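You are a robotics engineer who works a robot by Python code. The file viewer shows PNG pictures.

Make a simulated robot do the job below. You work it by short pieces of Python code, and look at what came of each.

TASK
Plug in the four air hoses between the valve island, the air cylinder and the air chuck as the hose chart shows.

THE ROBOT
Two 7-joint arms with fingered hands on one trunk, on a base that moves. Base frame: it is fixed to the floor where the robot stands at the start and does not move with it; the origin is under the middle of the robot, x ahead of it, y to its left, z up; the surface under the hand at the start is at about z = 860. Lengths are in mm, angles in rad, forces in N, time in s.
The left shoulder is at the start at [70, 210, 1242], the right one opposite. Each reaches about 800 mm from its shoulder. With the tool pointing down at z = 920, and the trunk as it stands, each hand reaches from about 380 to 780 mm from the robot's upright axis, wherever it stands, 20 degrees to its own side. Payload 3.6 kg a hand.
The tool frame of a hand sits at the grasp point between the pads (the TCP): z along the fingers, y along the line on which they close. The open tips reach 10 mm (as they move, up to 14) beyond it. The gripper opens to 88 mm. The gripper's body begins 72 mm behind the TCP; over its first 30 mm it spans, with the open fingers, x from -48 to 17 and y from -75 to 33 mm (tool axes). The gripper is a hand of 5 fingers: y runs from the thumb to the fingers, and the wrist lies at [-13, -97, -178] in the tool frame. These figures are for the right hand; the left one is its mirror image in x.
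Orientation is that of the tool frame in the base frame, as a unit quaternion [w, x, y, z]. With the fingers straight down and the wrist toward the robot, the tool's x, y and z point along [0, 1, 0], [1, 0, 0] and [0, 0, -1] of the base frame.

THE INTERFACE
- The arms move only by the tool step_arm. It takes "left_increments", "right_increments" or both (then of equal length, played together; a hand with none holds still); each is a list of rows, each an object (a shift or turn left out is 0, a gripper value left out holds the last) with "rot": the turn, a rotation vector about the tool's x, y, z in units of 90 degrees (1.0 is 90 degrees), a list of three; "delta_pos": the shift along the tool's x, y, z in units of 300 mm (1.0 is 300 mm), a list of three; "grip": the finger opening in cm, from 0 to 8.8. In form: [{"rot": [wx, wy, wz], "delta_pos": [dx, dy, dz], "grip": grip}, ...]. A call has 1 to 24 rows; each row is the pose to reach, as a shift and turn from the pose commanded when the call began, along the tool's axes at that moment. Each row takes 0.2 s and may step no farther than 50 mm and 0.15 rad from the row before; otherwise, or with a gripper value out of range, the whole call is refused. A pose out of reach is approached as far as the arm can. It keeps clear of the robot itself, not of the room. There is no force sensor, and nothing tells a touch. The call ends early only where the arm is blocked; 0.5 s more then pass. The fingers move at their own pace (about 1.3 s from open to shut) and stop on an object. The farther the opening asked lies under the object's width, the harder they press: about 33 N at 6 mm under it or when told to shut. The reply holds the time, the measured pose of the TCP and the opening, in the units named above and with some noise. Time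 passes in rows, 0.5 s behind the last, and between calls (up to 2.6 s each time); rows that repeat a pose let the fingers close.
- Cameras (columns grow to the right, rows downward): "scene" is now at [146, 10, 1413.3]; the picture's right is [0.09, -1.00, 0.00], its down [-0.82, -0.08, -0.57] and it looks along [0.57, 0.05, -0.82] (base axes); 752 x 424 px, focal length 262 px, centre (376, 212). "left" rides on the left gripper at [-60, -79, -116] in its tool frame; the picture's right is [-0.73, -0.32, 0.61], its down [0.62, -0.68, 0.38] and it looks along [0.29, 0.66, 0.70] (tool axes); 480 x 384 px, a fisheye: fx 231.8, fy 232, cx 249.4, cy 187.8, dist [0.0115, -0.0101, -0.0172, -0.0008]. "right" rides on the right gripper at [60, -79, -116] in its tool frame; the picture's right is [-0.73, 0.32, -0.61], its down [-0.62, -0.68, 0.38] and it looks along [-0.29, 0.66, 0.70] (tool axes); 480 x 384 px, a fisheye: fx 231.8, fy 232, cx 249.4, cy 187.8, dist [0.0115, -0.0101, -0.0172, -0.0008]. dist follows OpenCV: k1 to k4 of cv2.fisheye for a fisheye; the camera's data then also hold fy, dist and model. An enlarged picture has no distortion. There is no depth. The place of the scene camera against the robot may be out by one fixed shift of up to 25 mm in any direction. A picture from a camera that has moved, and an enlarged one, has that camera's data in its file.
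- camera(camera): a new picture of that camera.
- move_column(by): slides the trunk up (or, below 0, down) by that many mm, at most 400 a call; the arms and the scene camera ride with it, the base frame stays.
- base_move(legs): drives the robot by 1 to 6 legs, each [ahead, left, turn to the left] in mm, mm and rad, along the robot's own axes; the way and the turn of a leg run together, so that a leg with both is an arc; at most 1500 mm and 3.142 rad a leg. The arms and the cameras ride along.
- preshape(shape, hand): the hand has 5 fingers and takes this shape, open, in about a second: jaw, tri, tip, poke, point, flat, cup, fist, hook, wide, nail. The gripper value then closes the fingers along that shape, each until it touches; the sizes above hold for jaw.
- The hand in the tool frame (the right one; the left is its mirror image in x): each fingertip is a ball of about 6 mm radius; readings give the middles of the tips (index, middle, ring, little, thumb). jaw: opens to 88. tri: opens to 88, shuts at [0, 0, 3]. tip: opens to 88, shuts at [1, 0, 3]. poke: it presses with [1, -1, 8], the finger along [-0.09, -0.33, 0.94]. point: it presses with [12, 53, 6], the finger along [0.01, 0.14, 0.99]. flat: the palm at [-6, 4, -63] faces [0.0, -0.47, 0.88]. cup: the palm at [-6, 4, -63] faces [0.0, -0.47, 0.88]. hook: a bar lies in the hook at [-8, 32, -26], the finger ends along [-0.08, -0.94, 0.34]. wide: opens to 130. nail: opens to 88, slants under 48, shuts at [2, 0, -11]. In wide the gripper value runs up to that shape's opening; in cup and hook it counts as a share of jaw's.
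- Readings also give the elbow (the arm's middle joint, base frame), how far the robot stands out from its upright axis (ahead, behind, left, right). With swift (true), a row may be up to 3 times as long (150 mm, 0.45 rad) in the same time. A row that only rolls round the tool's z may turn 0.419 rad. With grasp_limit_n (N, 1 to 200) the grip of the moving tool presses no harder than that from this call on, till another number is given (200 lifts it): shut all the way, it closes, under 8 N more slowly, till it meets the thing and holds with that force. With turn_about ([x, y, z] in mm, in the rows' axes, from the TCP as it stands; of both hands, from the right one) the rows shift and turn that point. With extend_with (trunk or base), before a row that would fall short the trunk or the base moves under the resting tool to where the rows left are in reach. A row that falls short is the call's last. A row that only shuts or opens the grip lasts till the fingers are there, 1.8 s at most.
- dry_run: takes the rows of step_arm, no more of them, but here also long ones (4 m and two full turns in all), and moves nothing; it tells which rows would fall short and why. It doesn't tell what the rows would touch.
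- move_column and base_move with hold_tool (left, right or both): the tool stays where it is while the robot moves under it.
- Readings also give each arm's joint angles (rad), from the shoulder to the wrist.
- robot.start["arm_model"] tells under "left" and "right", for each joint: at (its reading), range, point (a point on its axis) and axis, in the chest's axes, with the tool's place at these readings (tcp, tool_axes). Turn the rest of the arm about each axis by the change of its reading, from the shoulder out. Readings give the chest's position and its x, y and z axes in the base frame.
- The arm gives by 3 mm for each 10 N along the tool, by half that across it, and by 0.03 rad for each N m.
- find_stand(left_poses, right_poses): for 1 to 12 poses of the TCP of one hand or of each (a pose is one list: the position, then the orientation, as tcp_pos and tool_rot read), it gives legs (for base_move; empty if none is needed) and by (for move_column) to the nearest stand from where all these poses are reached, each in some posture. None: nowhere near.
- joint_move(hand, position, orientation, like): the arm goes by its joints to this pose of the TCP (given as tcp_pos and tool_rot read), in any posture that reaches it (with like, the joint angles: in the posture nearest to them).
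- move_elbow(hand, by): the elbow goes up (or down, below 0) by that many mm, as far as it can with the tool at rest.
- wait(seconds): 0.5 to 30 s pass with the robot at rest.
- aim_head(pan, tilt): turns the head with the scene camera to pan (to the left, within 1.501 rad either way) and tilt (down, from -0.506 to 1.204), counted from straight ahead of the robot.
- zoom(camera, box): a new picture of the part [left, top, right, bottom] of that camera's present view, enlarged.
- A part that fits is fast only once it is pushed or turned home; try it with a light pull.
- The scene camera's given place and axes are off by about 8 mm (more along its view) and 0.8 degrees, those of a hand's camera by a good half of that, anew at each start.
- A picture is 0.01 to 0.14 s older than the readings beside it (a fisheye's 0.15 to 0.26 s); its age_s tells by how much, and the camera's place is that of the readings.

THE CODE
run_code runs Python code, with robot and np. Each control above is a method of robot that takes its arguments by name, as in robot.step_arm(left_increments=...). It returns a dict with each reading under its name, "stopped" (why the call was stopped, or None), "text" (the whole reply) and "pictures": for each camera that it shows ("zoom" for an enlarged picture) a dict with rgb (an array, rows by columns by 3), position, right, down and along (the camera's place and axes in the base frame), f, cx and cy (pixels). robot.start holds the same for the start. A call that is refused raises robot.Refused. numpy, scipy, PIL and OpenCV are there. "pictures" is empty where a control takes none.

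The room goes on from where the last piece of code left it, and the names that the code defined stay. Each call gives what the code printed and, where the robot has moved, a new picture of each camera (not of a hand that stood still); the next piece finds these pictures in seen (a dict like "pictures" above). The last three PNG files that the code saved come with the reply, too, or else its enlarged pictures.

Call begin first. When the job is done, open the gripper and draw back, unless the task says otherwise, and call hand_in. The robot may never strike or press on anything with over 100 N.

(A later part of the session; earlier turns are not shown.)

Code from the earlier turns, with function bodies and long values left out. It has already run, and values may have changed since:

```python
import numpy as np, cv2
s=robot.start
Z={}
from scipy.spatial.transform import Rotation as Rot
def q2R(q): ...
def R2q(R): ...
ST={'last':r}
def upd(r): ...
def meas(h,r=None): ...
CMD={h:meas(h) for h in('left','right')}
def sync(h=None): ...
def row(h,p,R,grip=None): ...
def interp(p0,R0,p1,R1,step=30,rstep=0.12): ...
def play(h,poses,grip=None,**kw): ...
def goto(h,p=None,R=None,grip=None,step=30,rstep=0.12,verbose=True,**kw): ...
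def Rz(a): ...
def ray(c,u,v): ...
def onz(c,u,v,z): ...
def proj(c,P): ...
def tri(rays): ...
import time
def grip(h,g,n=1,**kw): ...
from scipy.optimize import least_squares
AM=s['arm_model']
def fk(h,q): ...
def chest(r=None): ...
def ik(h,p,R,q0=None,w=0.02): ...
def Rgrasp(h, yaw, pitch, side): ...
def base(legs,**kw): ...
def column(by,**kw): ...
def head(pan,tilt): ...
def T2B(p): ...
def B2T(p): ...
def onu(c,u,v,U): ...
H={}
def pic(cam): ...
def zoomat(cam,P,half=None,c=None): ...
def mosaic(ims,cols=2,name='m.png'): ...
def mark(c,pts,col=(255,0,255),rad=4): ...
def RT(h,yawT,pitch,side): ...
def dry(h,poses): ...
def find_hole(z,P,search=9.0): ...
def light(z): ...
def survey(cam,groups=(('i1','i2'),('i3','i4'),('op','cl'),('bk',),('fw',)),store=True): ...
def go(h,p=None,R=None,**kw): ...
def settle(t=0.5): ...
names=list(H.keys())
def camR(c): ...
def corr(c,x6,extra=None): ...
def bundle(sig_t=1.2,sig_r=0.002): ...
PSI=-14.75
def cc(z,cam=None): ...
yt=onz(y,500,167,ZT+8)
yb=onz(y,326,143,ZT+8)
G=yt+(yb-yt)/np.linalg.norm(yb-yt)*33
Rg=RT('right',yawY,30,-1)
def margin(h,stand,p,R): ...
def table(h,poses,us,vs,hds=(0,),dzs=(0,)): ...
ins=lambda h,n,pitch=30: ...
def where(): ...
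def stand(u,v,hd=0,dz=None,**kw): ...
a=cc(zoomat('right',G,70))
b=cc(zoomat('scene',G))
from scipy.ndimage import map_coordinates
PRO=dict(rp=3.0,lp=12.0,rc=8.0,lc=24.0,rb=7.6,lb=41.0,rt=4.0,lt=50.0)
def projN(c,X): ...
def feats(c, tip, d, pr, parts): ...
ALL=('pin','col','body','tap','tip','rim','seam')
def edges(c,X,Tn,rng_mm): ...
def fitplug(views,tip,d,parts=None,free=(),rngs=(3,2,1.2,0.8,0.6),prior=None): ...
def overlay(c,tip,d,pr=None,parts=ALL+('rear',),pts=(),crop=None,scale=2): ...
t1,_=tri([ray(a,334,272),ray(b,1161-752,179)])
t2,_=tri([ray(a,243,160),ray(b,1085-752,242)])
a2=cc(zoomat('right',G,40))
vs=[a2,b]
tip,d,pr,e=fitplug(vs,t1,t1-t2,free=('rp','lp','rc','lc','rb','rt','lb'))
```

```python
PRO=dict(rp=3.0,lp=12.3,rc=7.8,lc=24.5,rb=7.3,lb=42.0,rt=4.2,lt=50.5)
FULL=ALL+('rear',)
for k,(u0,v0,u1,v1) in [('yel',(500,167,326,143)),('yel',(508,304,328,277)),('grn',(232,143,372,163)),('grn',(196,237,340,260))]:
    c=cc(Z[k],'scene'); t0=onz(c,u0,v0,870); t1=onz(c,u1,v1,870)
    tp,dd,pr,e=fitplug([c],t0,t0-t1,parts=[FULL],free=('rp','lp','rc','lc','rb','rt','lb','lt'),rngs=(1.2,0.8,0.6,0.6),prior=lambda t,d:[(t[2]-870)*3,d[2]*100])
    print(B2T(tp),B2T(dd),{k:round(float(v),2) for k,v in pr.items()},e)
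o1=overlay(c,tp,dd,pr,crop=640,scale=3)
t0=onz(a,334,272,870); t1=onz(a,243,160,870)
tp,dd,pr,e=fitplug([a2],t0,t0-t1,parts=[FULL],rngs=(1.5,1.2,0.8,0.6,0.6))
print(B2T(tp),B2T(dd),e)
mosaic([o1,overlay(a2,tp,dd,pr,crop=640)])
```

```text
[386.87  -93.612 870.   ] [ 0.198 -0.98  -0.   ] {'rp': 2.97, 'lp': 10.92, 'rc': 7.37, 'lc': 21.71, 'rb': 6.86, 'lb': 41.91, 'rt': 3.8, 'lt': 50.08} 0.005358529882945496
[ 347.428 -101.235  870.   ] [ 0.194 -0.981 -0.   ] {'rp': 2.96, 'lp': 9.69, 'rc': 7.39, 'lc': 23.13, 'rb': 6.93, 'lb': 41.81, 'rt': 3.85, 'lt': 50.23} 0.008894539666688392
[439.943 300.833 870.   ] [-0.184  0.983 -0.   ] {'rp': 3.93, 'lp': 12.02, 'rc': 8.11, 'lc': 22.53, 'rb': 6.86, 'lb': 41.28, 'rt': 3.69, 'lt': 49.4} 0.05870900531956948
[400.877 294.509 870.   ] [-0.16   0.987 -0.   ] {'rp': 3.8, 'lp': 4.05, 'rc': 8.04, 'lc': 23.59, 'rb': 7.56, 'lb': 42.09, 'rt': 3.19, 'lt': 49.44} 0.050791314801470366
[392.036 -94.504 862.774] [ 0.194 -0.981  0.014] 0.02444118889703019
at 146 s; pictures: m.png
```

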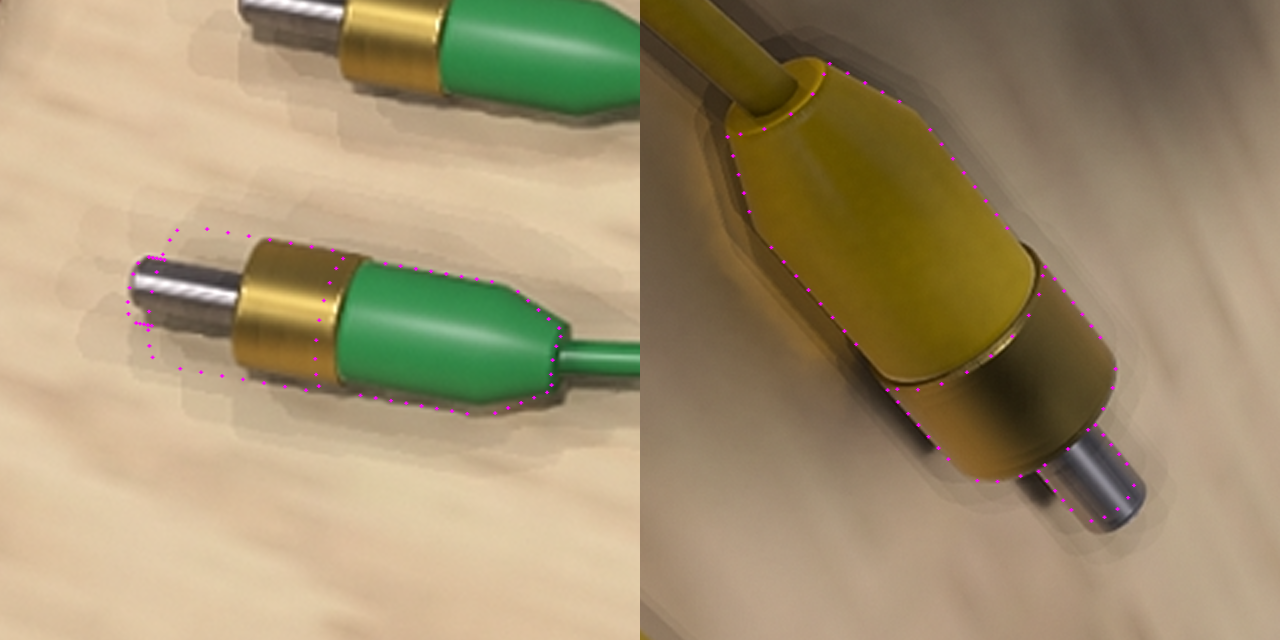

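```python
PRO=dict(rp=3.0,lp=14,rc=7.5,lc=26,rb=7.0,lb=42.0,rt=3.85,lt=50.0)
c=cc(Z['yel'],'scene'); t0=onz(c,500,167,870); t1=onz(c,326,143,870)
tp,dd,pr,e=fitplug([c],t0,t0-t1,parts=[FULL],free=('rp','lp','rc','lc','rb','rt','lb','lt'),rngs=(1.2,0.8,0.6,0.6),prior=lambda t,d:[(t[2]-870)*3,d[2]*100])
print(B2T(tp),B2T(dd),{k:round(float(v),2) for k,v in pr.items()},e)
o1=overlay(c,tp,dd,pr,crop=640,scale=3)
t0=onz(a,334,272,870); t1=onz(a,243,160,870)
tp,dd,pr,e=fitplug([a2],t0,t0-t1,parts=[FULL],rngs=(1.5,1.2,0.8,0.6,0.6))
print(B2T(tp),B2T(dd),e)
tp2,dd2,pr,e=fitplug([a2,c],tp,dd,parts=[FULL]*2,rngs=(3,2,1.5,1.2,0.8,0.6,0.6)); print(B2T(tp2),B2T(dd2),e)
tp3,dd3,pr,e=fitplug([b],tp,dd,parts=[FULL],rngs=(3,2,1.5,1.2,0.8,0.6,0.6)); print(B2T(tp3),B2T(dd3),e)
mosaic([o1,overlay(a2,tp,dd,pr,crop=640)])
```

```text
[386.865 -93.622 870.   ] [ 0.198 -0.98  -0.   ] {'rp': 2.95, 'lp': 13.72, 'rc': 7.39, 'lc': 26.17, 'rb': 6.87, 'lb': 41.71, 'rt': 3.83, 'lt': 50.09} 0.00941219939833869
[387.599 -91.062 869.169] [ 0.189 -0.982  0.022] 0.024440632950285555
[386.196 -89.607 870.882] [ 0.205 -0.979 -0.006] 0.14377407189455516
[390.286 -95.798 859.721] [ 0.179 -0.983  0.036] 0.09581169357695704
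at 146 s; pictures: m.png
```

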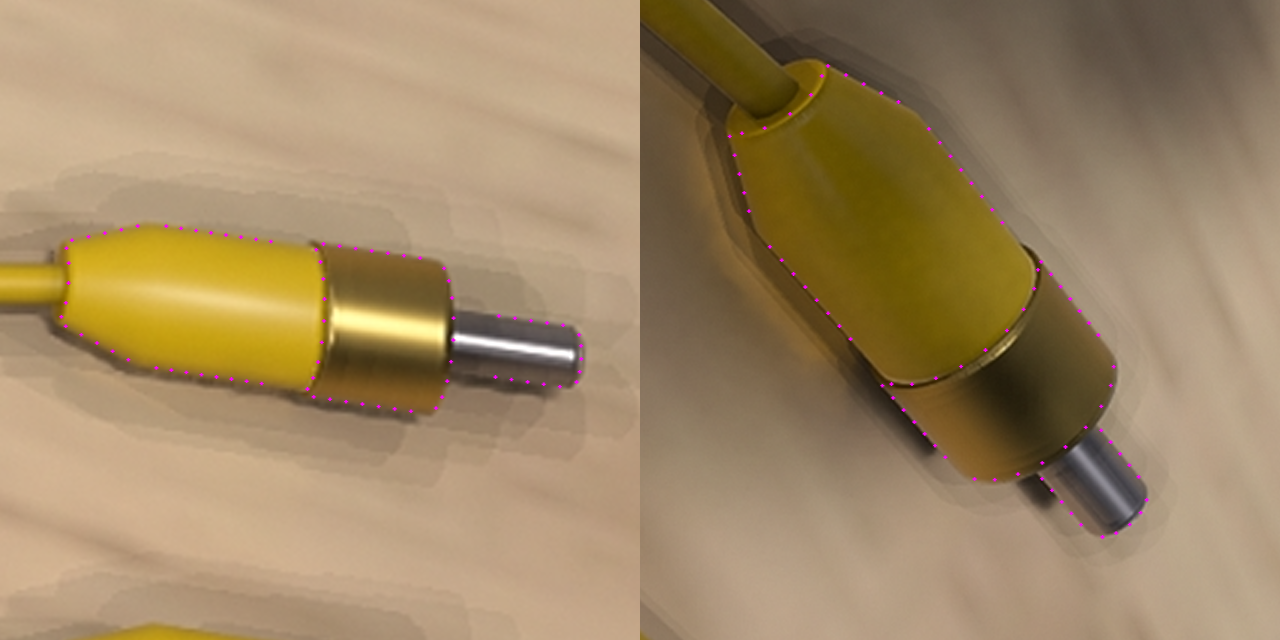

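```python
MOUNT={}
def addmount(h,r,c):
    p,R=meas(h,r); MOUNT.setdefault(h+'_s',[]).append((R.T@(c['position']-p),R.T@camR(c)))
    L=MOUNT[h+'_s']; MOUNT[h]=(np.mean([l[0] for l in L],0),Rot.from_matrix([l[1] for l in L]).mean().as_matrix())
for h in('left','right'):
    addmount(h,s,s['pictures'][h]); r=settle(); addmount(h,r,pic(h)); print(MOUNT[h+'_s'])
def incmd(z,h):
    p,R=CMD[h]; mp,mR=MOUNT[h]; Rc=R@mR; d=dict(z); d.pop('lab',None)
    d.update(position=p+R@mp,right=Rc[:,0],down=Rc[:,1],along=Rc[:,2]); return cc(d,h)
def hz(h,P,half=40):
    c=incmd(pic(h),h); return incmd(zoomat(h,P,half,c),h)
PINCH=np.array([0,0,2.0]); SG=35.0; ZAX=868.0
def grasp_pose(h,tip,d,pitch=30,side=-1,sg=SG):
    yaw=np.degrees(np.arctan2(d[1],d[0])); R=Rgrasp(h,yaw,pitch,side)
    return tip-d*sg-R@PINCH,R
G,Rg=grasp_pose('right',tp,dd)
go('right',G+[0,0,24],Rg); settle()
z=hz('right',tp-25*dd,48)
tp,dd,pr,e=fitplug([z],tp,dd,parts=[FULL],rngs=(4,3,2,1.2,0.8,0.6,0.6)); print(B2T(tp),B2T(dd),e)
p,R=CMD['right']; tips=[p+R@np.array(t) for t in ST['last']['right_fingertips']]
mosaic([overlay(z,tp,dd,pts=tips)],1)
```

```text
[(array([ -59.336,  -79.364, -116.272]), array([[-0.727,  0.623,  0.288],
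       [-0.322, -0.68 ,  0.658],
       [ 0.606,  0.386,  0.696]])), (array([ -60.284,  -79.378, -116.341]), array([[-0.727,  0.623,  0.29 ],
       [-0.322, -0.682,  0.657],
       [ 0.607,  0.384,  0.696]]))]
[(array([  59.871,  -79.229, -116.146]), array([[-0.727, -0.623, -0.288],
       [ 0.322, -0.68 ,  0.659],
       [-0.606,  0.386,  0.695]])), (array([  59.125,  -77.163, -117.485]), array([[-0.725, -0.625, -0.288],
       [ 0.326, -0.681,  0.656],
       [-0.606,  0.382,  0.697]]))]
right at [ 353. -154.  892.] err [-1.059 -3.165 -2.115] rot err [-0.    -0.001 -0.001] open 31.9 q [1.267, 1.347, -2.105, 2.231, 0.01, -1.134, 1.197] t 147.7
[387.353 -89.203 871.306] [ 0.183 -0.982  0.037] 0.027732892201667244
at 148 s; pictures: scene, right, m.png
```

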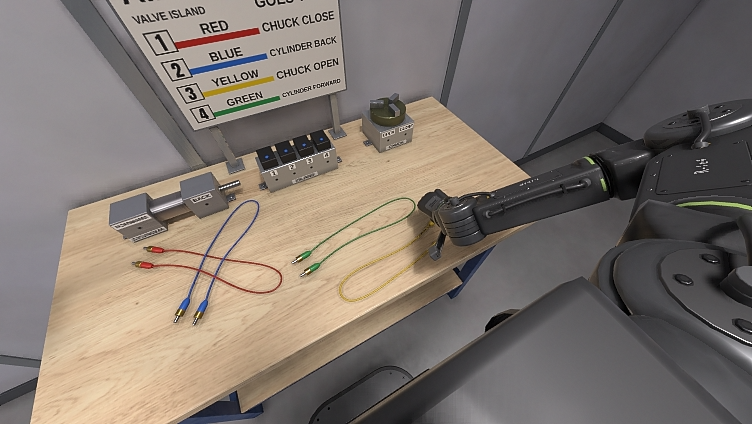

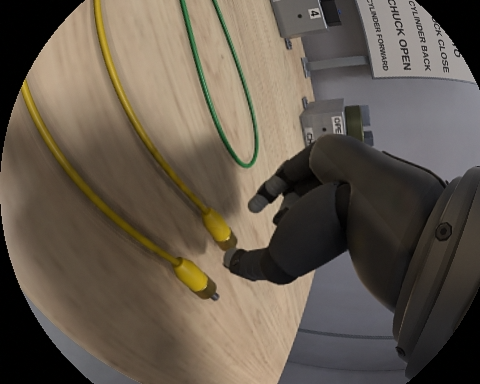

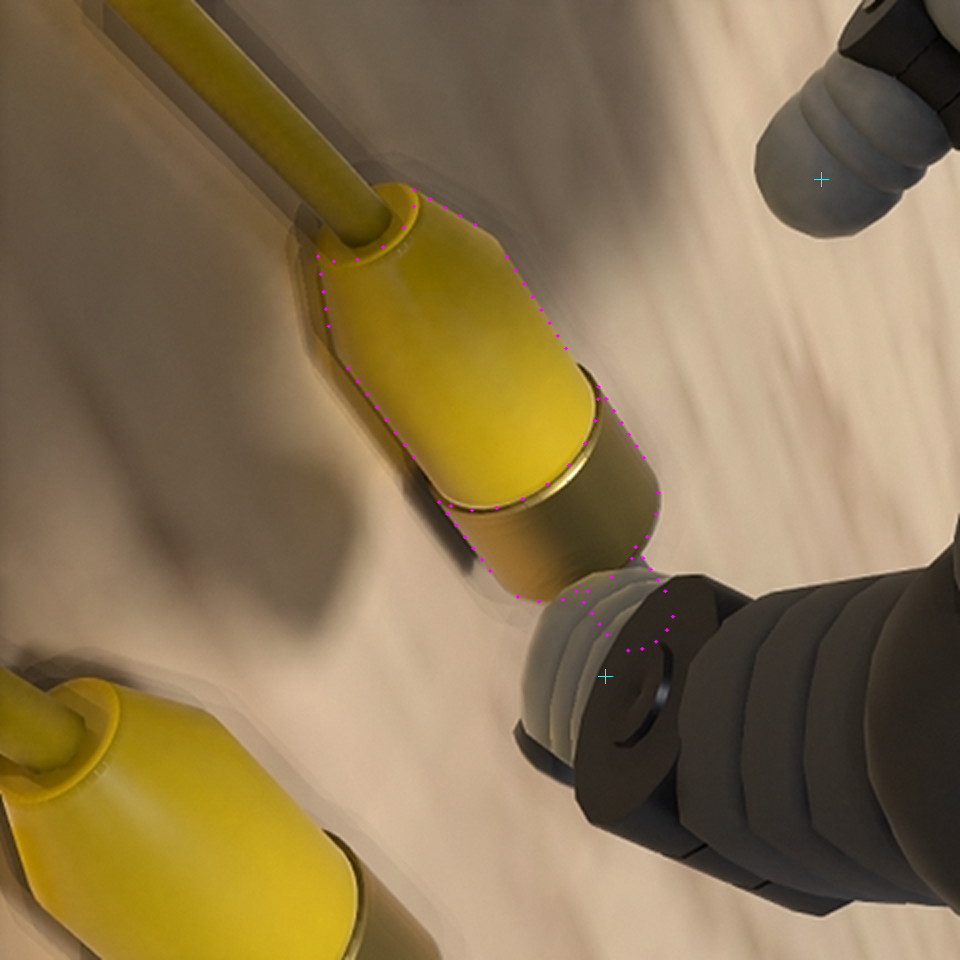

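```python
Mr=np.array([[-0.727,-0.623,-0.288],[0.322,-0.680,0.6585],[-0.606,0.386,0.695]]); U,_,Vt=np.linalg.svd(Mr); Mr=U@Vt
S=np.diag([-1,1,1.]); Ml=S@Mr@np.diag([-1,1,1.])
MOUNT['right']=(np.array([59.8,-79.2,-116.2]),Mr); MOUNT['left']=(np.array([-59.8,-79.2,-116.2]),Ml); print(Ml)
def campose(h,c=None):
    c=c or pic(h); mp,mR=MOUNT[h]; R=camR(c)@mR.T; return c['position']-R@mp,R
def cmp(h):
    p,R=campose(h); pm,Rm=meas(h); pc,Rc=CMD[h]
    print('cam-cmd',p-pc,Rot.from_matrix(R@Rc.T).as_rotvec()*1000,'meas-cmd',pm-pc,Rot.from_matrix(Rm@Rc.T).as_rotvec()*1000)
for i in range(3):
    settle(); cmp('right'); cmp('left')
for dz in (3,6,3,0):
    goto('right',G+[0,0,24+dz],verbose=False); cmp('right')
```

```text
[[-0.727  0.623  0.288]
 [-0.322 -0.68   0.659]
 [ 0.606  0.386  0.695]]
cam-cmd [-0.562 -2.635 -1.853] [-0.05   1.563 -2.892] meas-cmd [-0.759 -3.165 -2.415] [1.068 1.252 0.957]
cam-cmd [-0.094 -2.708  0.7  ] [4.651 0.267 1.404] meas-cmd [ 0.4 -2.7  0.6] [ 2.762 -0.604 -0.006]
cam-cmd [-0.561 -2.637 -1.75 ] [-0.05   1.518 -2.909] meas-cmd [-0.759 -3.165 -2.415] [1.068 1.252 0.957]
cam-cmd [-0.083 -2.706  0.71 ] [4.651 0.166 1.431] meas-cmd [ 0.4 -2.7  0.6] [ 2.762 -0.604 -0.006]
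cam-cmd [-0.557 -2.634 -1.85 ] [-0.051  1.518 -2.873] meas-cmd [-0.759 -3.165 -2.415] [1.068 1.252 0.957]
cam-cmd [-0.094 -2.711  0.7  ] [4.625 0.262 1.405] meas-cmd [ 0.4 -2.7  0.6] [ 2.762 -0.604 -0.006]
cam-cmd [-0.69  -1.681 -0.006] [-1.636  3.455 -1.968] meas-cmd [-0.959 -2.065 -0.515] [-0.251  2.664  0.603]
cam-cmd [-0.208 -1.058 -0.462] [-0.738  1.394 -2.525] meas-cmd [-0.659 -0.465  0.385] [1.068 1.252 0.957]
cam-cmd [ 0.876 -2.087 -0.692] [-1.273  2.672 -1.008] meas-cmd [ 0.641 -2.265 -0.615] [-0.251  2.664  0.603]
cam-cmd [ 0.453 -1.438 -1.371] [-1.836  1.887 -2.556] meas-cmd [ 0.441 -0.265 -0.515] [1.068 1.252 0.957]
at 152 s; pictures: scene
```

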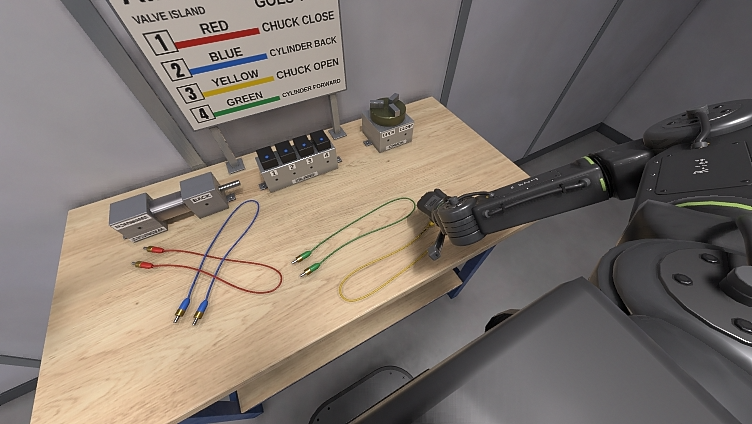

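```python
z=hz('right',tp-25*dd,48)
tp,dd,pr,e=fitplug([z],tp,dd,parts=[FULL[1:4]+('seam','rear')],rngs=(2,1.2,0.8,0.6,0.6)); print(B2T(tp),B2T(dd),e)
G,Rg=grasp_pose('right',tp,dd)
go('right',G+[0,0,8],Rg,step=8,grip=2.6)
go('right',G,Rg,step=4); settle(); cmp('right')
def tipsW(h):
    p,R=CMD[h]; return [p+R@np.array(t) for t in ST['last'][h+'_fingertips']]
z=hz('right',tp-30*dd,48)
tp,dd,pr,e=fitplug([z],tp,dd,parts=[('body','tap','seam','rear')],rngs=(2,1.2,0.8,0.6,0.6)); print(B2T(tp),B2T(dd),e)
def inhand(h,tp,dd):
    p,R=CMD[h]; return R.T@(tp-p),R.T@dd
print(inhand('right',tp-SG*dd,dd),ST['last']['right_fingertips'])
mosaic([overlay(z,tp,dd,pts=tipsW('right'))],1)
```

```text
[386.567 -90.554 868.215] [ 0.189 -0.982  0.025] 0.03502149382009953
right at [ 353.5 -152.4  874.1] err [ 0.296 -2.317 -2.983] rot err [0.001 0.001 0.001] open 22.6 q [1.244, 1.3, -2.138, 2.178, -0.035, -1.126, 1.26] t 153.5
right at [ 353.4 -150.6  870. ] err [ 0.196 -0.517  0.917] rot err [-0.    -0.001 -0.002] open 24.1 q [1.229, 1.281, -2.136, 2.162, -0.045, -1.131, 1.276] t 154.5
cam-cmd [ 1.528 -1.577  0.694] [-4.448 -2.752 -2.261] meas-cmd [ 0.296 -1.017  0.717] [-3.19  -3.436 -0.279]
[385.72  -90.939 868.167] [ 0.191 -0.981  0.016] 0.03638127136841186
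(array([-0.309, -0.998,  1.89 ]), array([-0.874,  0.003,  0.486])) [[-0.1, 18.6, 3.3], [-6.8, -2.6, -39.8], [-21.7, -5.5, -47.0], [-31.0, -7.2, -51.8], [-1.3, -19.3, 2.6]]
at 155 s; pictures: scene, right, m.png
```

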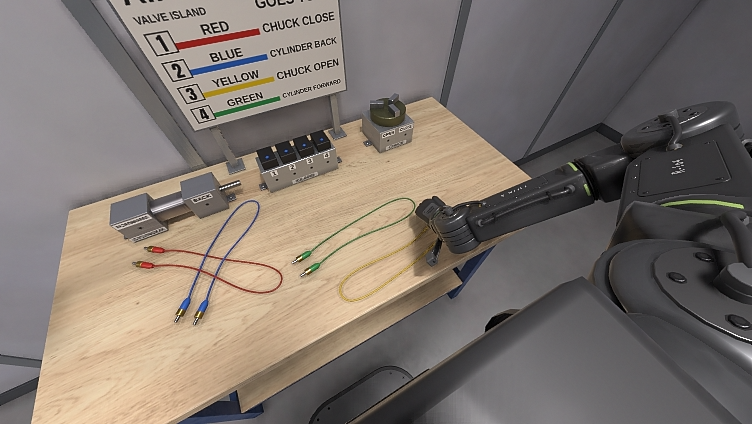

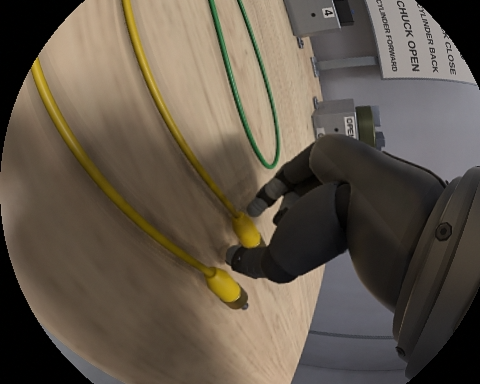

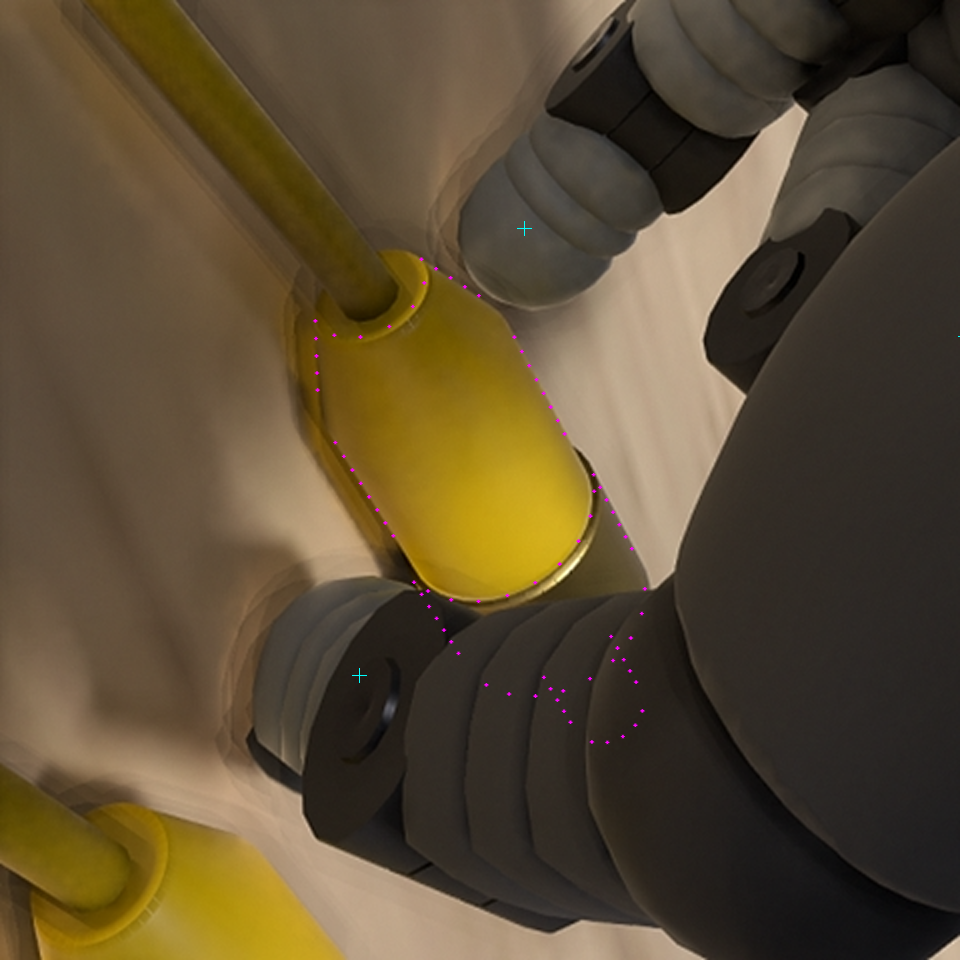

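```python
BACK=('body','tap','seam','rear')
ims=[]
def look_inhand(h,tp,dd,parts=BACK,rngs=(3,2,1.2,0.8,0.6,0.6),show=True):
    z=hz(h,tp-30*dd,48)
    tp,dd,pr,e=fitplug([z],tp,dd,parts=[parts],rngs=rngs)
    a,b=inhand(h,tp-SG*dd,dd); print('inhand',a,b,'dirT',B2T(dd),'e',round(e,3),'open',ST['last'][h+'_opening'],ST['last'][h+'_fingertips'][0],ST['last'][h+'_fingertips'][4])
    if show: ims.append(cv2.resize(overlay(z,tp,dd,pts=tipsW(h)),(640,640),interpolation=cv2.INTER_AREA))
    return tp,dd
grip('right',0.0,grasp_limit_n=8); settle()
tp,dd=look_inhand('right',tp,dd)
grip('right',0.0,n=3,grasp_limit_n=30); settle()
tp,dd=look_inhand('right',tp,dd)
IH=inhand('right',tp,dd)
def held(h):
    p,R=CMD[h]; return p+R@IH[0],R@IH[1]
go('right',G+[0,0,30],Rg,step=8); settle()
tp,dd=look_inhand('right',*held('right'))
mosaic(ims,2)
```

```text
inhand [-0.908 -0.785  1.526] [-0.911 -0.084  0.404] dirT [ 0.104 -0.989  0.105] e 0.025 open 17.6 [1.1, 11.0, 1.9] [-0.5, -10.5, 1.4]
inhand [ 1.739 -7.155 -6.602] [-0.908 -0.232  0.349] dirT [-0.047 -0.987  0.152] e 0.085 open 12.5 [1.1, 11.0, 1.9] [-0.1, -8.7, 0.8]
right at [ 354.5 -151.8  897.2] err [ 1.296 -1.717 -1.883] rot err [ 0.     0.002 -0.   ] open 12.9 q [1.278, 1.347, -2.103, 2.238, 0.021, -1.14, 1.189] t 159.1
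inhand [ 2.286 -8.594 -6.022] [-0.912 -0.208  0.355] dirT [-0.022 -0.989  0.148] e 0.092 open 12.9 [0.9, 8.6, 1.5] [1.6, -10.1, 2.4]
at 160 s; pictures: scene, right, m.png
```

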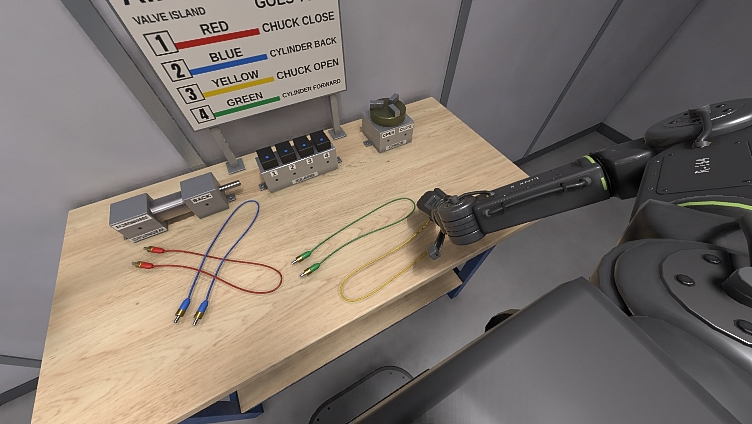

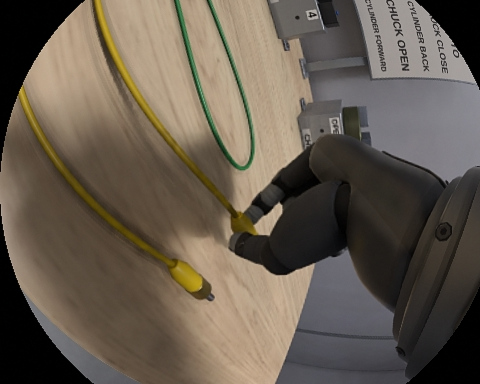

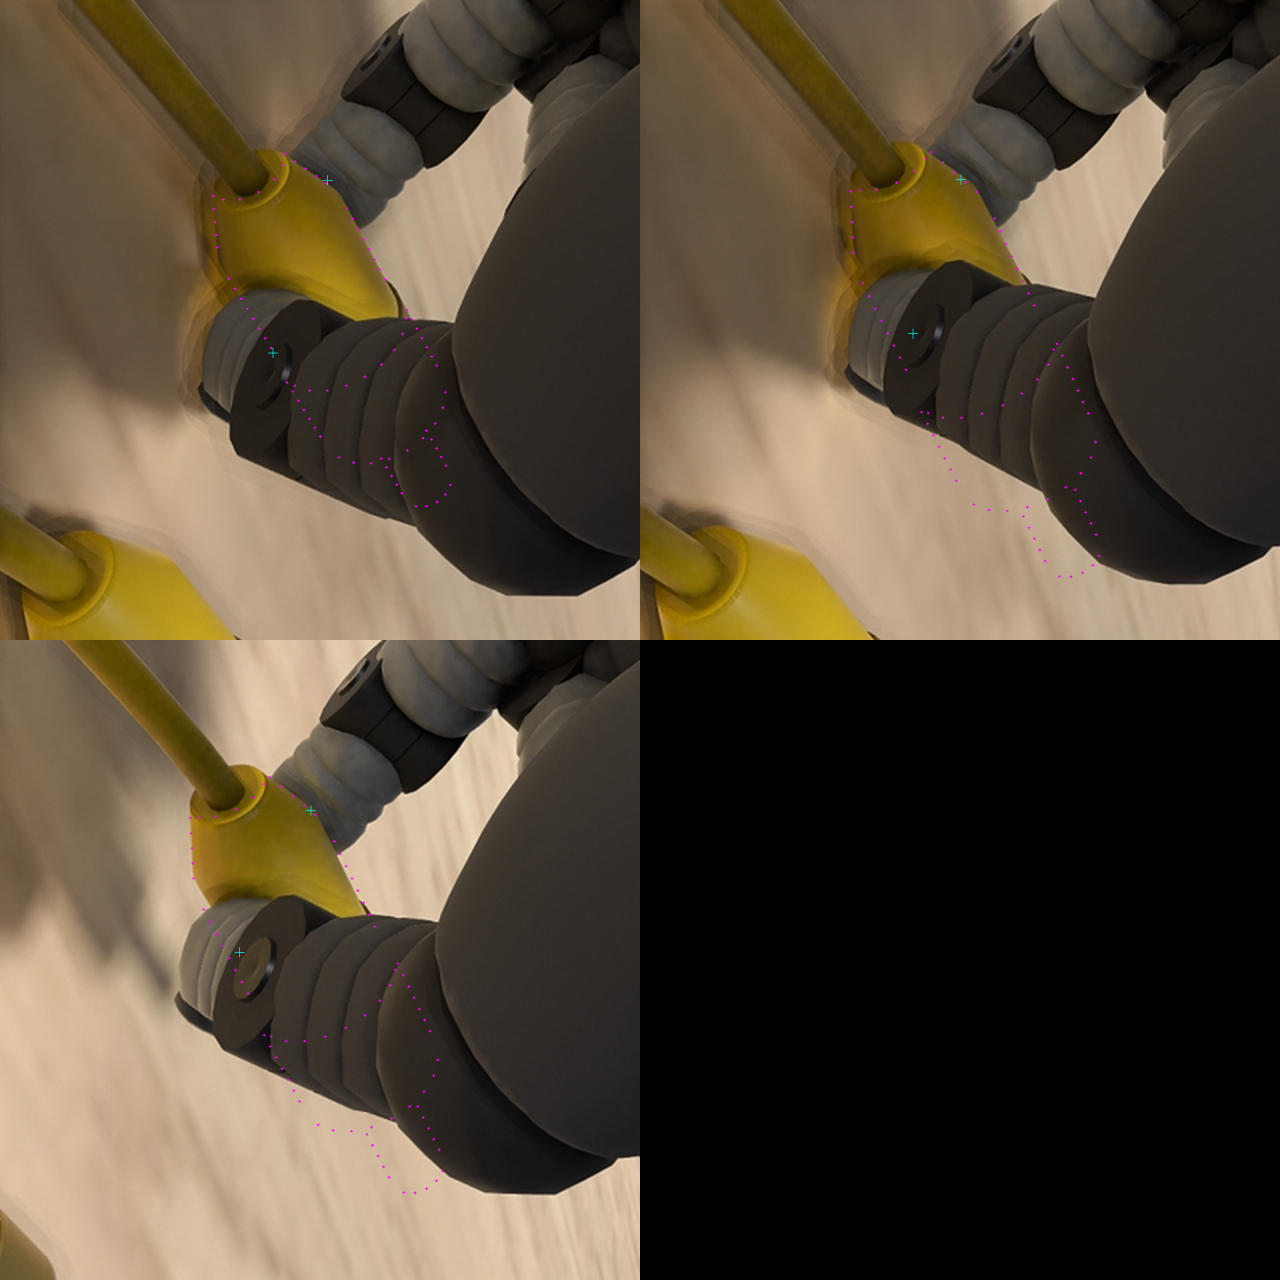

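```python
IH=(np.array([-0.866,0,0.5])*SG+PINCH,np.array([-0.866,0,0.5]))
N=T2B([1,0,0])
def pose_for(h,tip,Rn):
    # orientation nearest Rn which puts the held plug along N
    dw=Rn@IH[1]; ax=np.cross(dw,N); an=np.arcsin(np.clip(np.linalg.norm(ax),0,1))
    R=Rot.from_rotvec(ax/(np.linalg.norm(ax)+1e-12)*an).as_matrix()@Rn
    return tip-R@IH[0],R
Rn=RT('right',0,30,-1)
go('right',G+T2B([30,0,80]),Rg,step=20)
go('right',T2B([520,100,960]),RT('right',-25,30,-1),step=20,rstep=0.08)
go('right',*pose_for('right',H['i3']-45*N,Rn),step=15,rstep=0.08)
head(-0.25,0.8)
go('left',T2B([600,400,960]),RT('left',70,15,-1))
settle()
za=cc(zoomat('scene',H['i3']-35*N)); zb=cc(zoomat('left',H['i3']-45*N,55))
mosaic([overlay(za,*held('right'),pts=[H['i3']],crop=700),overlay(zb,*held('right'),pts=[H['i3']],crop=900)])
```

```text
right at [ 384.1 -158.6  947.4] err [ 1.885 -0.879 -1.683] rot err [ 0.004  0.001 -0.   ] open 12.9 q [1.391, 1.381, -2.005, 2.274, 0.229, -1.154, 1.016] t 160.8
right at [529.1 -36.6 959.3] err [ 0.776 -0.912 -0.7  ] rot err [-0.002  0.002  0.002] open 13.0 q [1.667, 0.997, -2.189, 1.955, 0.576, -0.424, 0.326] t 163.8
right at [622.2  -2.7 902.7] err [ 0.14  -2.388 -1.704] rot err [ 0.003  0.001 -0.001] open 13.0 q [1.688, 0.461, -2.578, 1.319, 0.672, 0.3, 0.316] t 166.1
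left at [681.6 229.8 963.2] err [-0.468 -4.257  3.2  ] rot err [-0.001 -0.001  0.001] open 86.2 q [1.187, 0.492, -1.428, 1.546, 0.606, -1.19, 0.747] t 170.3
at 171 s; pictures: scene, right, left, m.png
```

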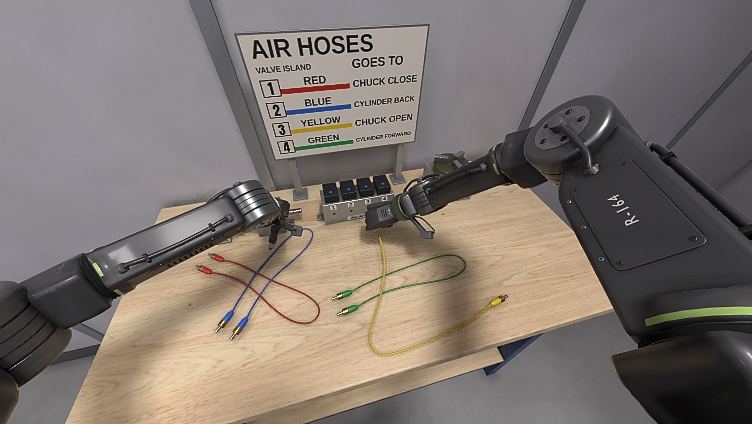

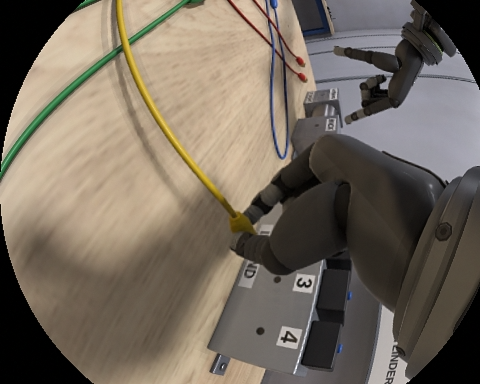

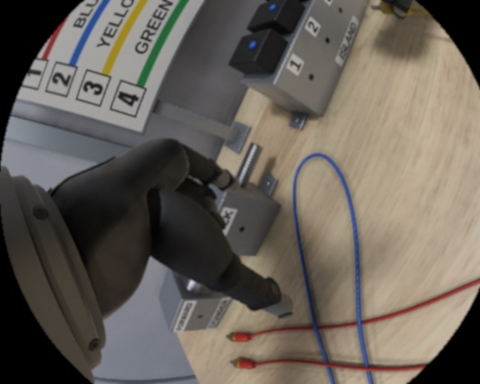

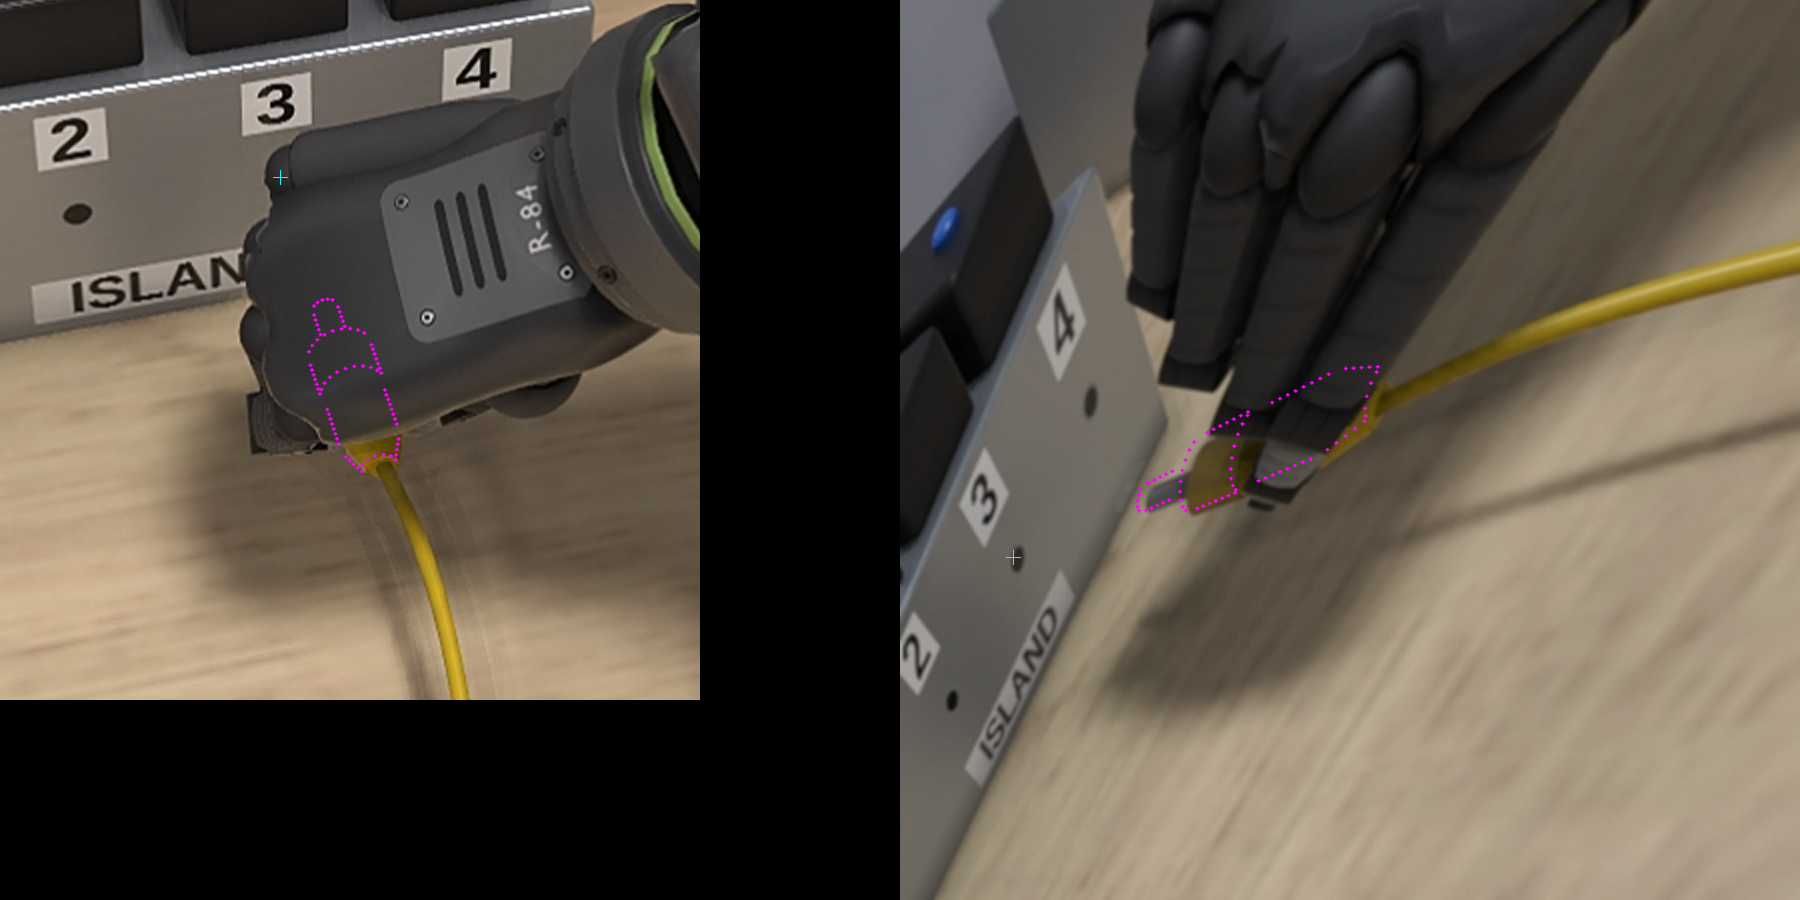

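```python
from scipy.optimize import minimize
SPH=np.array([[0,8,2,9],[0,-8,2,9],[3,22,-20,12],[0,-25,-22,14],[0,-35,-55,22]]+[[x,28,-45,14] for x in(8,-8,-22,-36)]+[[x,y,z,20] for x in(0,-28) for y,z in((12,-72),(-20,-92))]+[[-13,-62,-130,45],[-13,-97,-178,48],[60,-85,-125,25]],float)
def spheres(h,p,R):
    S=SPH.copy()
    if h=='left': S[:,0]*=-1
    return (R@S[:,:3].T).T+p,S[:,3]
BOX=[((0,1100),(-600,1000),(0,860)),((682,745),(75,292),(860,980)),((682,800),(-195,-62),(860,1005)),((682,755),(400,632),(860,942)),((700,730),(345,400),(885,915)),((785,1000),(-600,1000),(860,1400))]
def clear(C,rad,extra=()):
    T=(Rz(-PSI)@C.T).T; out=[]
    for b in BOX+list(extra):
        b=np.array(b,float); d=np.maximum(b[:,0]-T,T-b[:,1])
        out.append(np.linalg.norm(np.maximum(d,0),axis=1)+np.minimum(d.max(1),0)-rad)
    return np.min(out,0)
other=lambda h:'left' if h=='right' else 'right'
def viewpose(h,target,az,el,dist=230,oth=None,q0=None,seed=0,n=3):
    # az: degrees from straight behind the plug toward this hand's side
    sg=1 if h=='left' else -1
    dirT=np.array([-np.cos(np.radians(az))*np.cos(np.radians(el)),sg*np.sin(np.radians(az))*np.cos(np.radians(el)),np.sin(np.radians(el))]); dW=T2B(dirT)
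    c0,Rc=chest(); rg=np.array(AM[h]['range']); mp,mR=MOUNT[h]
    Co,ro=spheres(other(h),*(oth or CMD[other(h)])); qn=np.array(ST['last'][h+'_joint angles'])
    def f(q):
        p,R,pts=fk(h,q); p=c0+Rc@p; R=Rc@R; cp=p+R@mp; w=cp-target; L=np.linalg.norm(w); los=-w/L
        lc=(R@mR).T@los; off=np.degrees(np.arccos(lc[2]))
        C,rad=spheres(h,p,R); el_=c0+Rc@pts[3]; wr=c0+Rc@pts[5]
        Cf=np.array([wr+(el_-wr)*t for t in(0.3,0.6,1)]); C2=np.vstack([C,Cf]); r2=np.r_[rad,[45]*3]
        cl=clear(C2,r2); dh=(np.linalg.norm(C2[:,None]-Co[None],axis=2)-r2[:,None]-ro[None]).min(1)
        rel=C[:-1]-cp; dn=np.linalg.norm(rel,axis=1); occ=np.degrees(np.arccos(np.clip(rel@los/dn,-1,1))-np.arcsin(np.clip(rad[:-1]/dn,0,1)))
        mg=np.minimum(q-rg[:,0],rg[:,1]-q)
        return np.r_[(w/L-dW)*15,(L-dist)/60,max(0,off-33)/3,max(0,abs(lc[1])-0.52)*30,np.maximum(0,35-cl)/3,np.maximum(0,50-dh)/3,np.maximum(0,12-occ)/2,np.maximum(0,0.25-mg)*12,(q-qn)*0.25]
    best=None; rs=np.random.RandomState(seed)
    for i in range(n):
        x0=np.clip((qn if q0 is None else q0)+(rs.randn(7)*0.3 if i else 0),rg[:,0]+.01,rg[:,1]-.01)
        o=least_squares(f,x0,bounds=(rg[:,0],rg[:,1]),max_nfev=60)
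        if best is None or o.cost<best.cost: best=o
    p,R,pts=fk(h,best.x); p=c0+Rc@p; R=Rc@R; w=B2T(p+R@mp-target)
    C,rad=spheres(h,p,R)
    print('view cost %.2f tcp'%best.cost,B2T(p),'az %.0f el %.0f dist %.0f'%(np.degrees(np.arctan2(sg*w[1],-w[0])),np.degrees(np.arcsin(w[2]/np.linalg.norm(w))),np.linalg.norm(w)),'clear %.0f'%clear(C,rad).min(),'hand %.0f'%(np.linalg.norm(C[:,None]-Co[None],axis=2)-rad[:,None]-ro[None]).min(),'q',best.x,'zT',B2T(R[:,2]),'yT',B2T(R[:,1]))
    return p,R
def pathclear(h,p,R):
    Co,ro=spheres(other(h),*CMD[other(h)]); m=[]
    for pp,RR in interp(*CMD[h],np.array(p),R,10,0.05):
        C,rad=spheres(h,pp,RR); m.append((clear(C,rad).min(),(np.linalg.norm(C[:,None]-Co[None],axis=2)-rad[:,None]-ro[None]).min()))
    return np.min(m,0)
tg=H['i3']-25*N; fin=pose_for('right',H['i3']+14*N,Rn)
t0=time.time()
VA=viewpose('left',tg,68,15); VB=viewpose('left',tg,78,55); VC=viewpose('left',tg,72,35)
print(time.time()-t0)
for V_ in(VA,VB,VC): print(pathclear('left',*V_),dry('left',interp(*CMD['left'],*V_,80,0.3))['text'][:200])
C,rad=spheres('right',*fin); print(clear(C,rad))
```

```text
view cost 0.23 tcp [ 640.135  261.11  1014.105] az 68 el 15 dist 255 clear 43 hand 50 q [ 0.916  0.409 -1.274  1.326 -0.294  0.109 -0.541] zT [ 0.938 -0.342  0.059] yT [-0.317 -0.914 -0.254]
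view cost 0.10 tcp [613.508 281.914 949.388] az 77 el 55 dist 243 clear 35 hand 68 q [ 1.346  0.238 -1.653  1.047  1.437 -0.959  1.802] zT [-0.145 -0.706 -0.694] yT [ 0.621  0.481 -0.619]
view cost 0.18 tcp [ 712.918  241.402 1029.473] az 72 el 35 dist 235 clear 35 hand 65 q [ 1.207  0.161 -1.38   1.018  0.959 -0.385 -1.342] zT [ 0.942 -0.048 -0.332] yT [-0.151 -0.944 -0.292]
2.2345023155212402
[42.659 49.973] every row is in reach
left fingertips at the last pose, as now bent (base frame): [[661.0, 47.0, 1001.0], [653.0, 111.0, 1019.0], [647.0, 114.0, 1033.0], [642.0, 116.0, 1042.0], [713.0, 127.0, 1027.0]
[35.338 67.994] every row is in reach
left fingertips at the last pose, as now bent (base frame): [[699.0, 127.0, 918.0], [672.0, 144.0, 976.0], [663.0, 156.0, 977.0], [657.0, 166.0, 977.0], [629.0, 98.0, 979.0]]
[14.198 63.404] every row is in reach
left fingertips at the last pose, as now bent (base frame): [[734.0, 7.0, 1014.0], [718.0, 61.0, 1049.0], [716.0, 59.0, 1065.0], [714.0, 58.0, 1076.0], [771.0, 93.0, 1044.0]]
[11.36  11.36  21.958 18.36  26.861 36.789 22.932 10.808 -1.316 37.361 47.484 13.121 26.749 41.785 83.339 97.655]
at 171 s; pictures: scene
```

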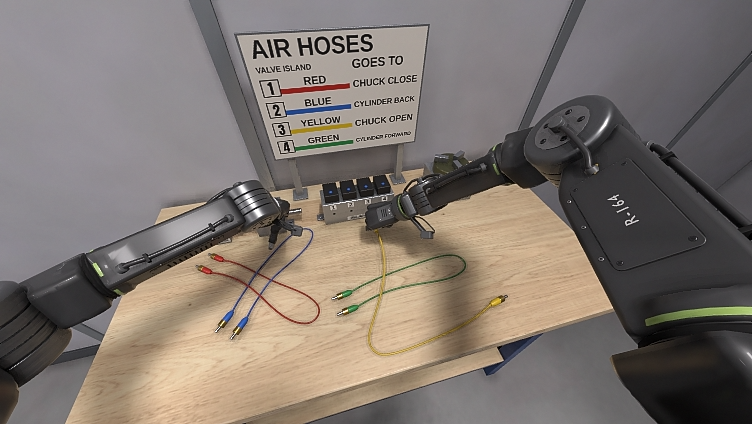

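```python
grip('left',0.6)
go('right',*pose_for('right',H['i3']-20*N,Rn),step=10)
tg=H['i3']-20*N
VB=viewpose('left',tg,80,55)
def goview(h,V_):
    pc=pathclear(h,*V_); print('path',pc)
    if pc[0]<22 or pc[1]<25:
        p0,R0=CMD[h]; up=T2B([-40,50 if h=='left' else -50,60])
        go(h,p0+up,R0,verbose=False); pc=pathclear(h,V_[0]+up,V_[1]); print('path2',pc); assert pc[0]>20 and pc[1]>20
        go(h,V_[0]+up,V_[1],verbose=False)
    go(h,*V_,step=20); settle(1.0)
goview('left',VB)
zB=cc(zoomat('left',tg-10*N,50))
VA=viewpose('left',tg,72,15,dist=250)
goview('left',VA)
zA=cc(zoomat('left',tg-10*N,50))
zO=cc(zoomat('right',tg-10*N,75))
mosaic([overlay(z,*held('right'),pts=H.values()) for z in(zB,zA,zO)],2)
```

```text
right at [646.9  -9.  902.9] err [ 0.664 -2.323 -1.504] rot err [ 0.002 -0.003  0.003] open 13.0 q [1.656, 0.407, -2.576, 1.178, 0.565, 0.374, 0.459] t 174.6
view cost 0.11 tcp [613.676 284.653 953.405] az 79 el 55 dist 247 clear 36 hand 71 q [ 1.244  0.213 -1.411  0.979  1.334 -1.115  1.697] zT [-0.193 -0.71  -0.677] yT [ 0.59   0.467 -0.658]
path [35.769 70.98 ]
left at [667.3 116.4 954.8] err [ 1.374 -2.629  1.395] rot err [ 0.001 -0.005 -0.004] open 4.5 q [1.159, 0.185, -1.216, 0.983, 1.166, -1.208, 1.67] t 178.7
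view cost 0.04 tcp [544.162 243.502 950.059] az 72 el 15 dist 251 clear 35 hand 53 q [ 0.636  0.287 -0.824  1.167  1.882 -0.929  2.041] zT [ 0.272 -0.916  0.294] yT [-0.243 -0.362 -0.9  ]
path [35.036 51.252]
left at [588.1  95.6 950.3] err [-0.126 -1.333  0.241] rot err [ 0.003 -0.002  0.   ] open 4.5 q [0.602, 0.25, -0.742, 1.173, 1.789, -0.974, 2.066] t 183.1
at 184 s; pictures: scene, right, left, m.png
```

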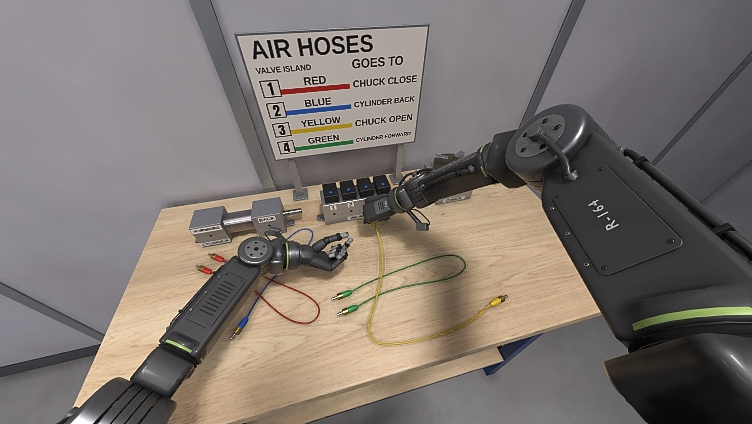

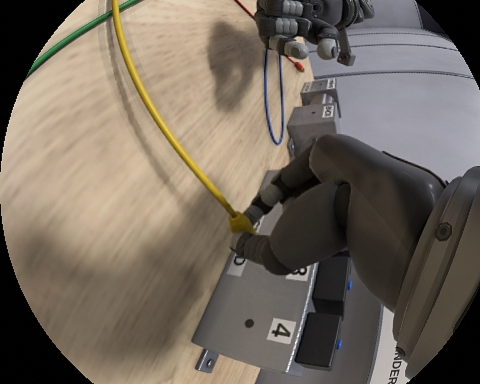

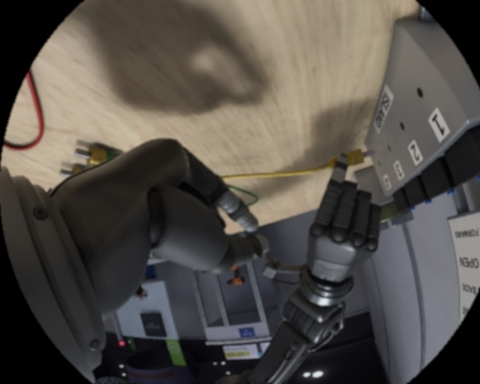

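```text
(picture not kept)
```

```python
DONE=[]
def match_hole(z,P,search=4.0):
    if (P-z['position'])@z['along']<30: return None
    g=cv2.cvtColor(z['rgb'],cv2.COLOR_RGB2GRAY).astype(np.float32); u,v=proj(z,P); Hh,W=g.shape
    ring=np.array([proj(z,P+T2B([0,3.5*np.cos(a),3.5*np.sin(a)])) for a in np.linspace(0,2*np.pi,40,endpoint=False)])-[u,v]
    sc_=np.linalg.norm(ring,axis=1).max()/3.5; r=int(sc_*5.5)+1; S=int(sc_*search)+1
    T_=np.zeros(((2*r+1)*8,(2*r+1)*8),np.uint8); cv2.fillPoly(T_,[np.round(((ring+r+0.5)*8-0.5)*16).astype(np.int32)],255,cv2.LINE_8,4)
    T_=cv2.resize(T_,(2*r+1,2*r+1),interpolation=cv2.INTER_AREA).astype(np.float32)
    mask=(cv2.dilate((T_>10).astype(np.uint8),cv2.getStructuringElement(cv2.MORPH_ELLIPSE,(2*int(sc_*1.6)+3,)*2))).astype(np.float32)
    T_=255-cv2.GaussianBlur(T_,(0,0),0.9)
    x0,y0=max(0,int(u)-r-S),max(0,int(v)-r-S); x1,y1=min(W,int(u)+r+S+1),min(Hh,int(v)+r+S+1)
    if x1-x0<2*r+5 or y1-y0<2*r+5: return None
    m=np.nan_to_num(cv2.matchTemplate(g[y0:y1,x0:x1],T_,cv2.TM_CCOEFF_NORMED,mask=mask),nan=0,posinf=0,neginf=0)
    j,i=np.unravel_index(np.argmax(m),m.shape)
    if m[j,i]<0.86 or i in(0,m.shape[1]-1) or j in(0,m.shape[0]-1): return None
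    A=np.array([[1,x,y,x*x,x*y,y*y] for y in(-1,0,1) for x in(-1,0,1)],float); k=np.linalg.lstsq(A,m[j-1:j+2,i-1:i+2].ravel(),rcond=None)[0]
    dx=np.clip(-np.linalg.solve([[2*k[3],k[4]],[k[4],2*k[5]]],k[1:3]),-1,1)
    return np.array([x0+i+r+0.5,y0+j+r+0.5])+dx,float(m[j,i])
def lock(z,extra=(),quiet=False,search=4.0):
    ob=[]
    for zz in (z,)+tuple(extra):
        for n in names:
            if n in DONE: continue
            m=match_hole(zz,H[n],search)
            if m: ob.append((zz,n,m[0],m[1]))
    def f(x):
        res=[]
        for zz,n,uv,sc_ in ob:
            o,d=ray(corr(zz,np.zeros(6),x),*uv); res+=list(np.cross(H[n]-o,d)/0.08)
        return np.r_[res,x[:3]/1.2,x[3:]/0.002]
    o=least_squares(f,np.zeros(6),x_scale=[1,1,1,.002,.002,.002],loss='soft_l1',f_scale=2)
    if not quiet: print('lock',[(n,round(s_,2)) for _,n,_,s_ in ob],o.x[:3],o.x[3:]*1000,'res',np.abs(o.fun[:-6]).max()*0.08 if ob else None)
    d=corr(z,np.zeros(6),o.x); d['nlock']=len(ob); return d
lB,lA,lO=lock(zB),lock(zA),lock(zO)
FRONT=('pin','col','tip','rim','seam')
tp,dd=held('right')
tp,dd,pr,e=fitplug([lB,lA],tp-[0,0,2],dd,parts=[FRONT,FRONT+('tap','rear')],rngs=(2.5,2,1.2,0.8,0.6,0.6))
print('tip-hole',B2T(tp-H['i3']),'dir',B2T(dd),e)
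mosaic([overlay(z,tp,dd,pts=H.values(),crop=700) for z in(lB,lA,lO)],3)
```

```text
lock [('i2', 0.9), ('i3', 0.96), ('i4', 0.9)] [1.059 0.004 0.398] [-0.114 -0.565  1.059] res 0.05231371756812564
lock [('i2', 0.98), ('i3', 0.98), ('i4', 0.99)] [ 1.048 -0.108  0.125] [ 1.244 -0.528 -0.08 ] res 0.04654238136709665
lock [] [0. 0. 0.] [0. 0. 0.] res None
tip-hole [-17.171  -2.51   -2.275] dir [ 0.999 -0.     0.036] 0.06727374698254872
at 184 s; pictures: none, as the robot has not moved
```

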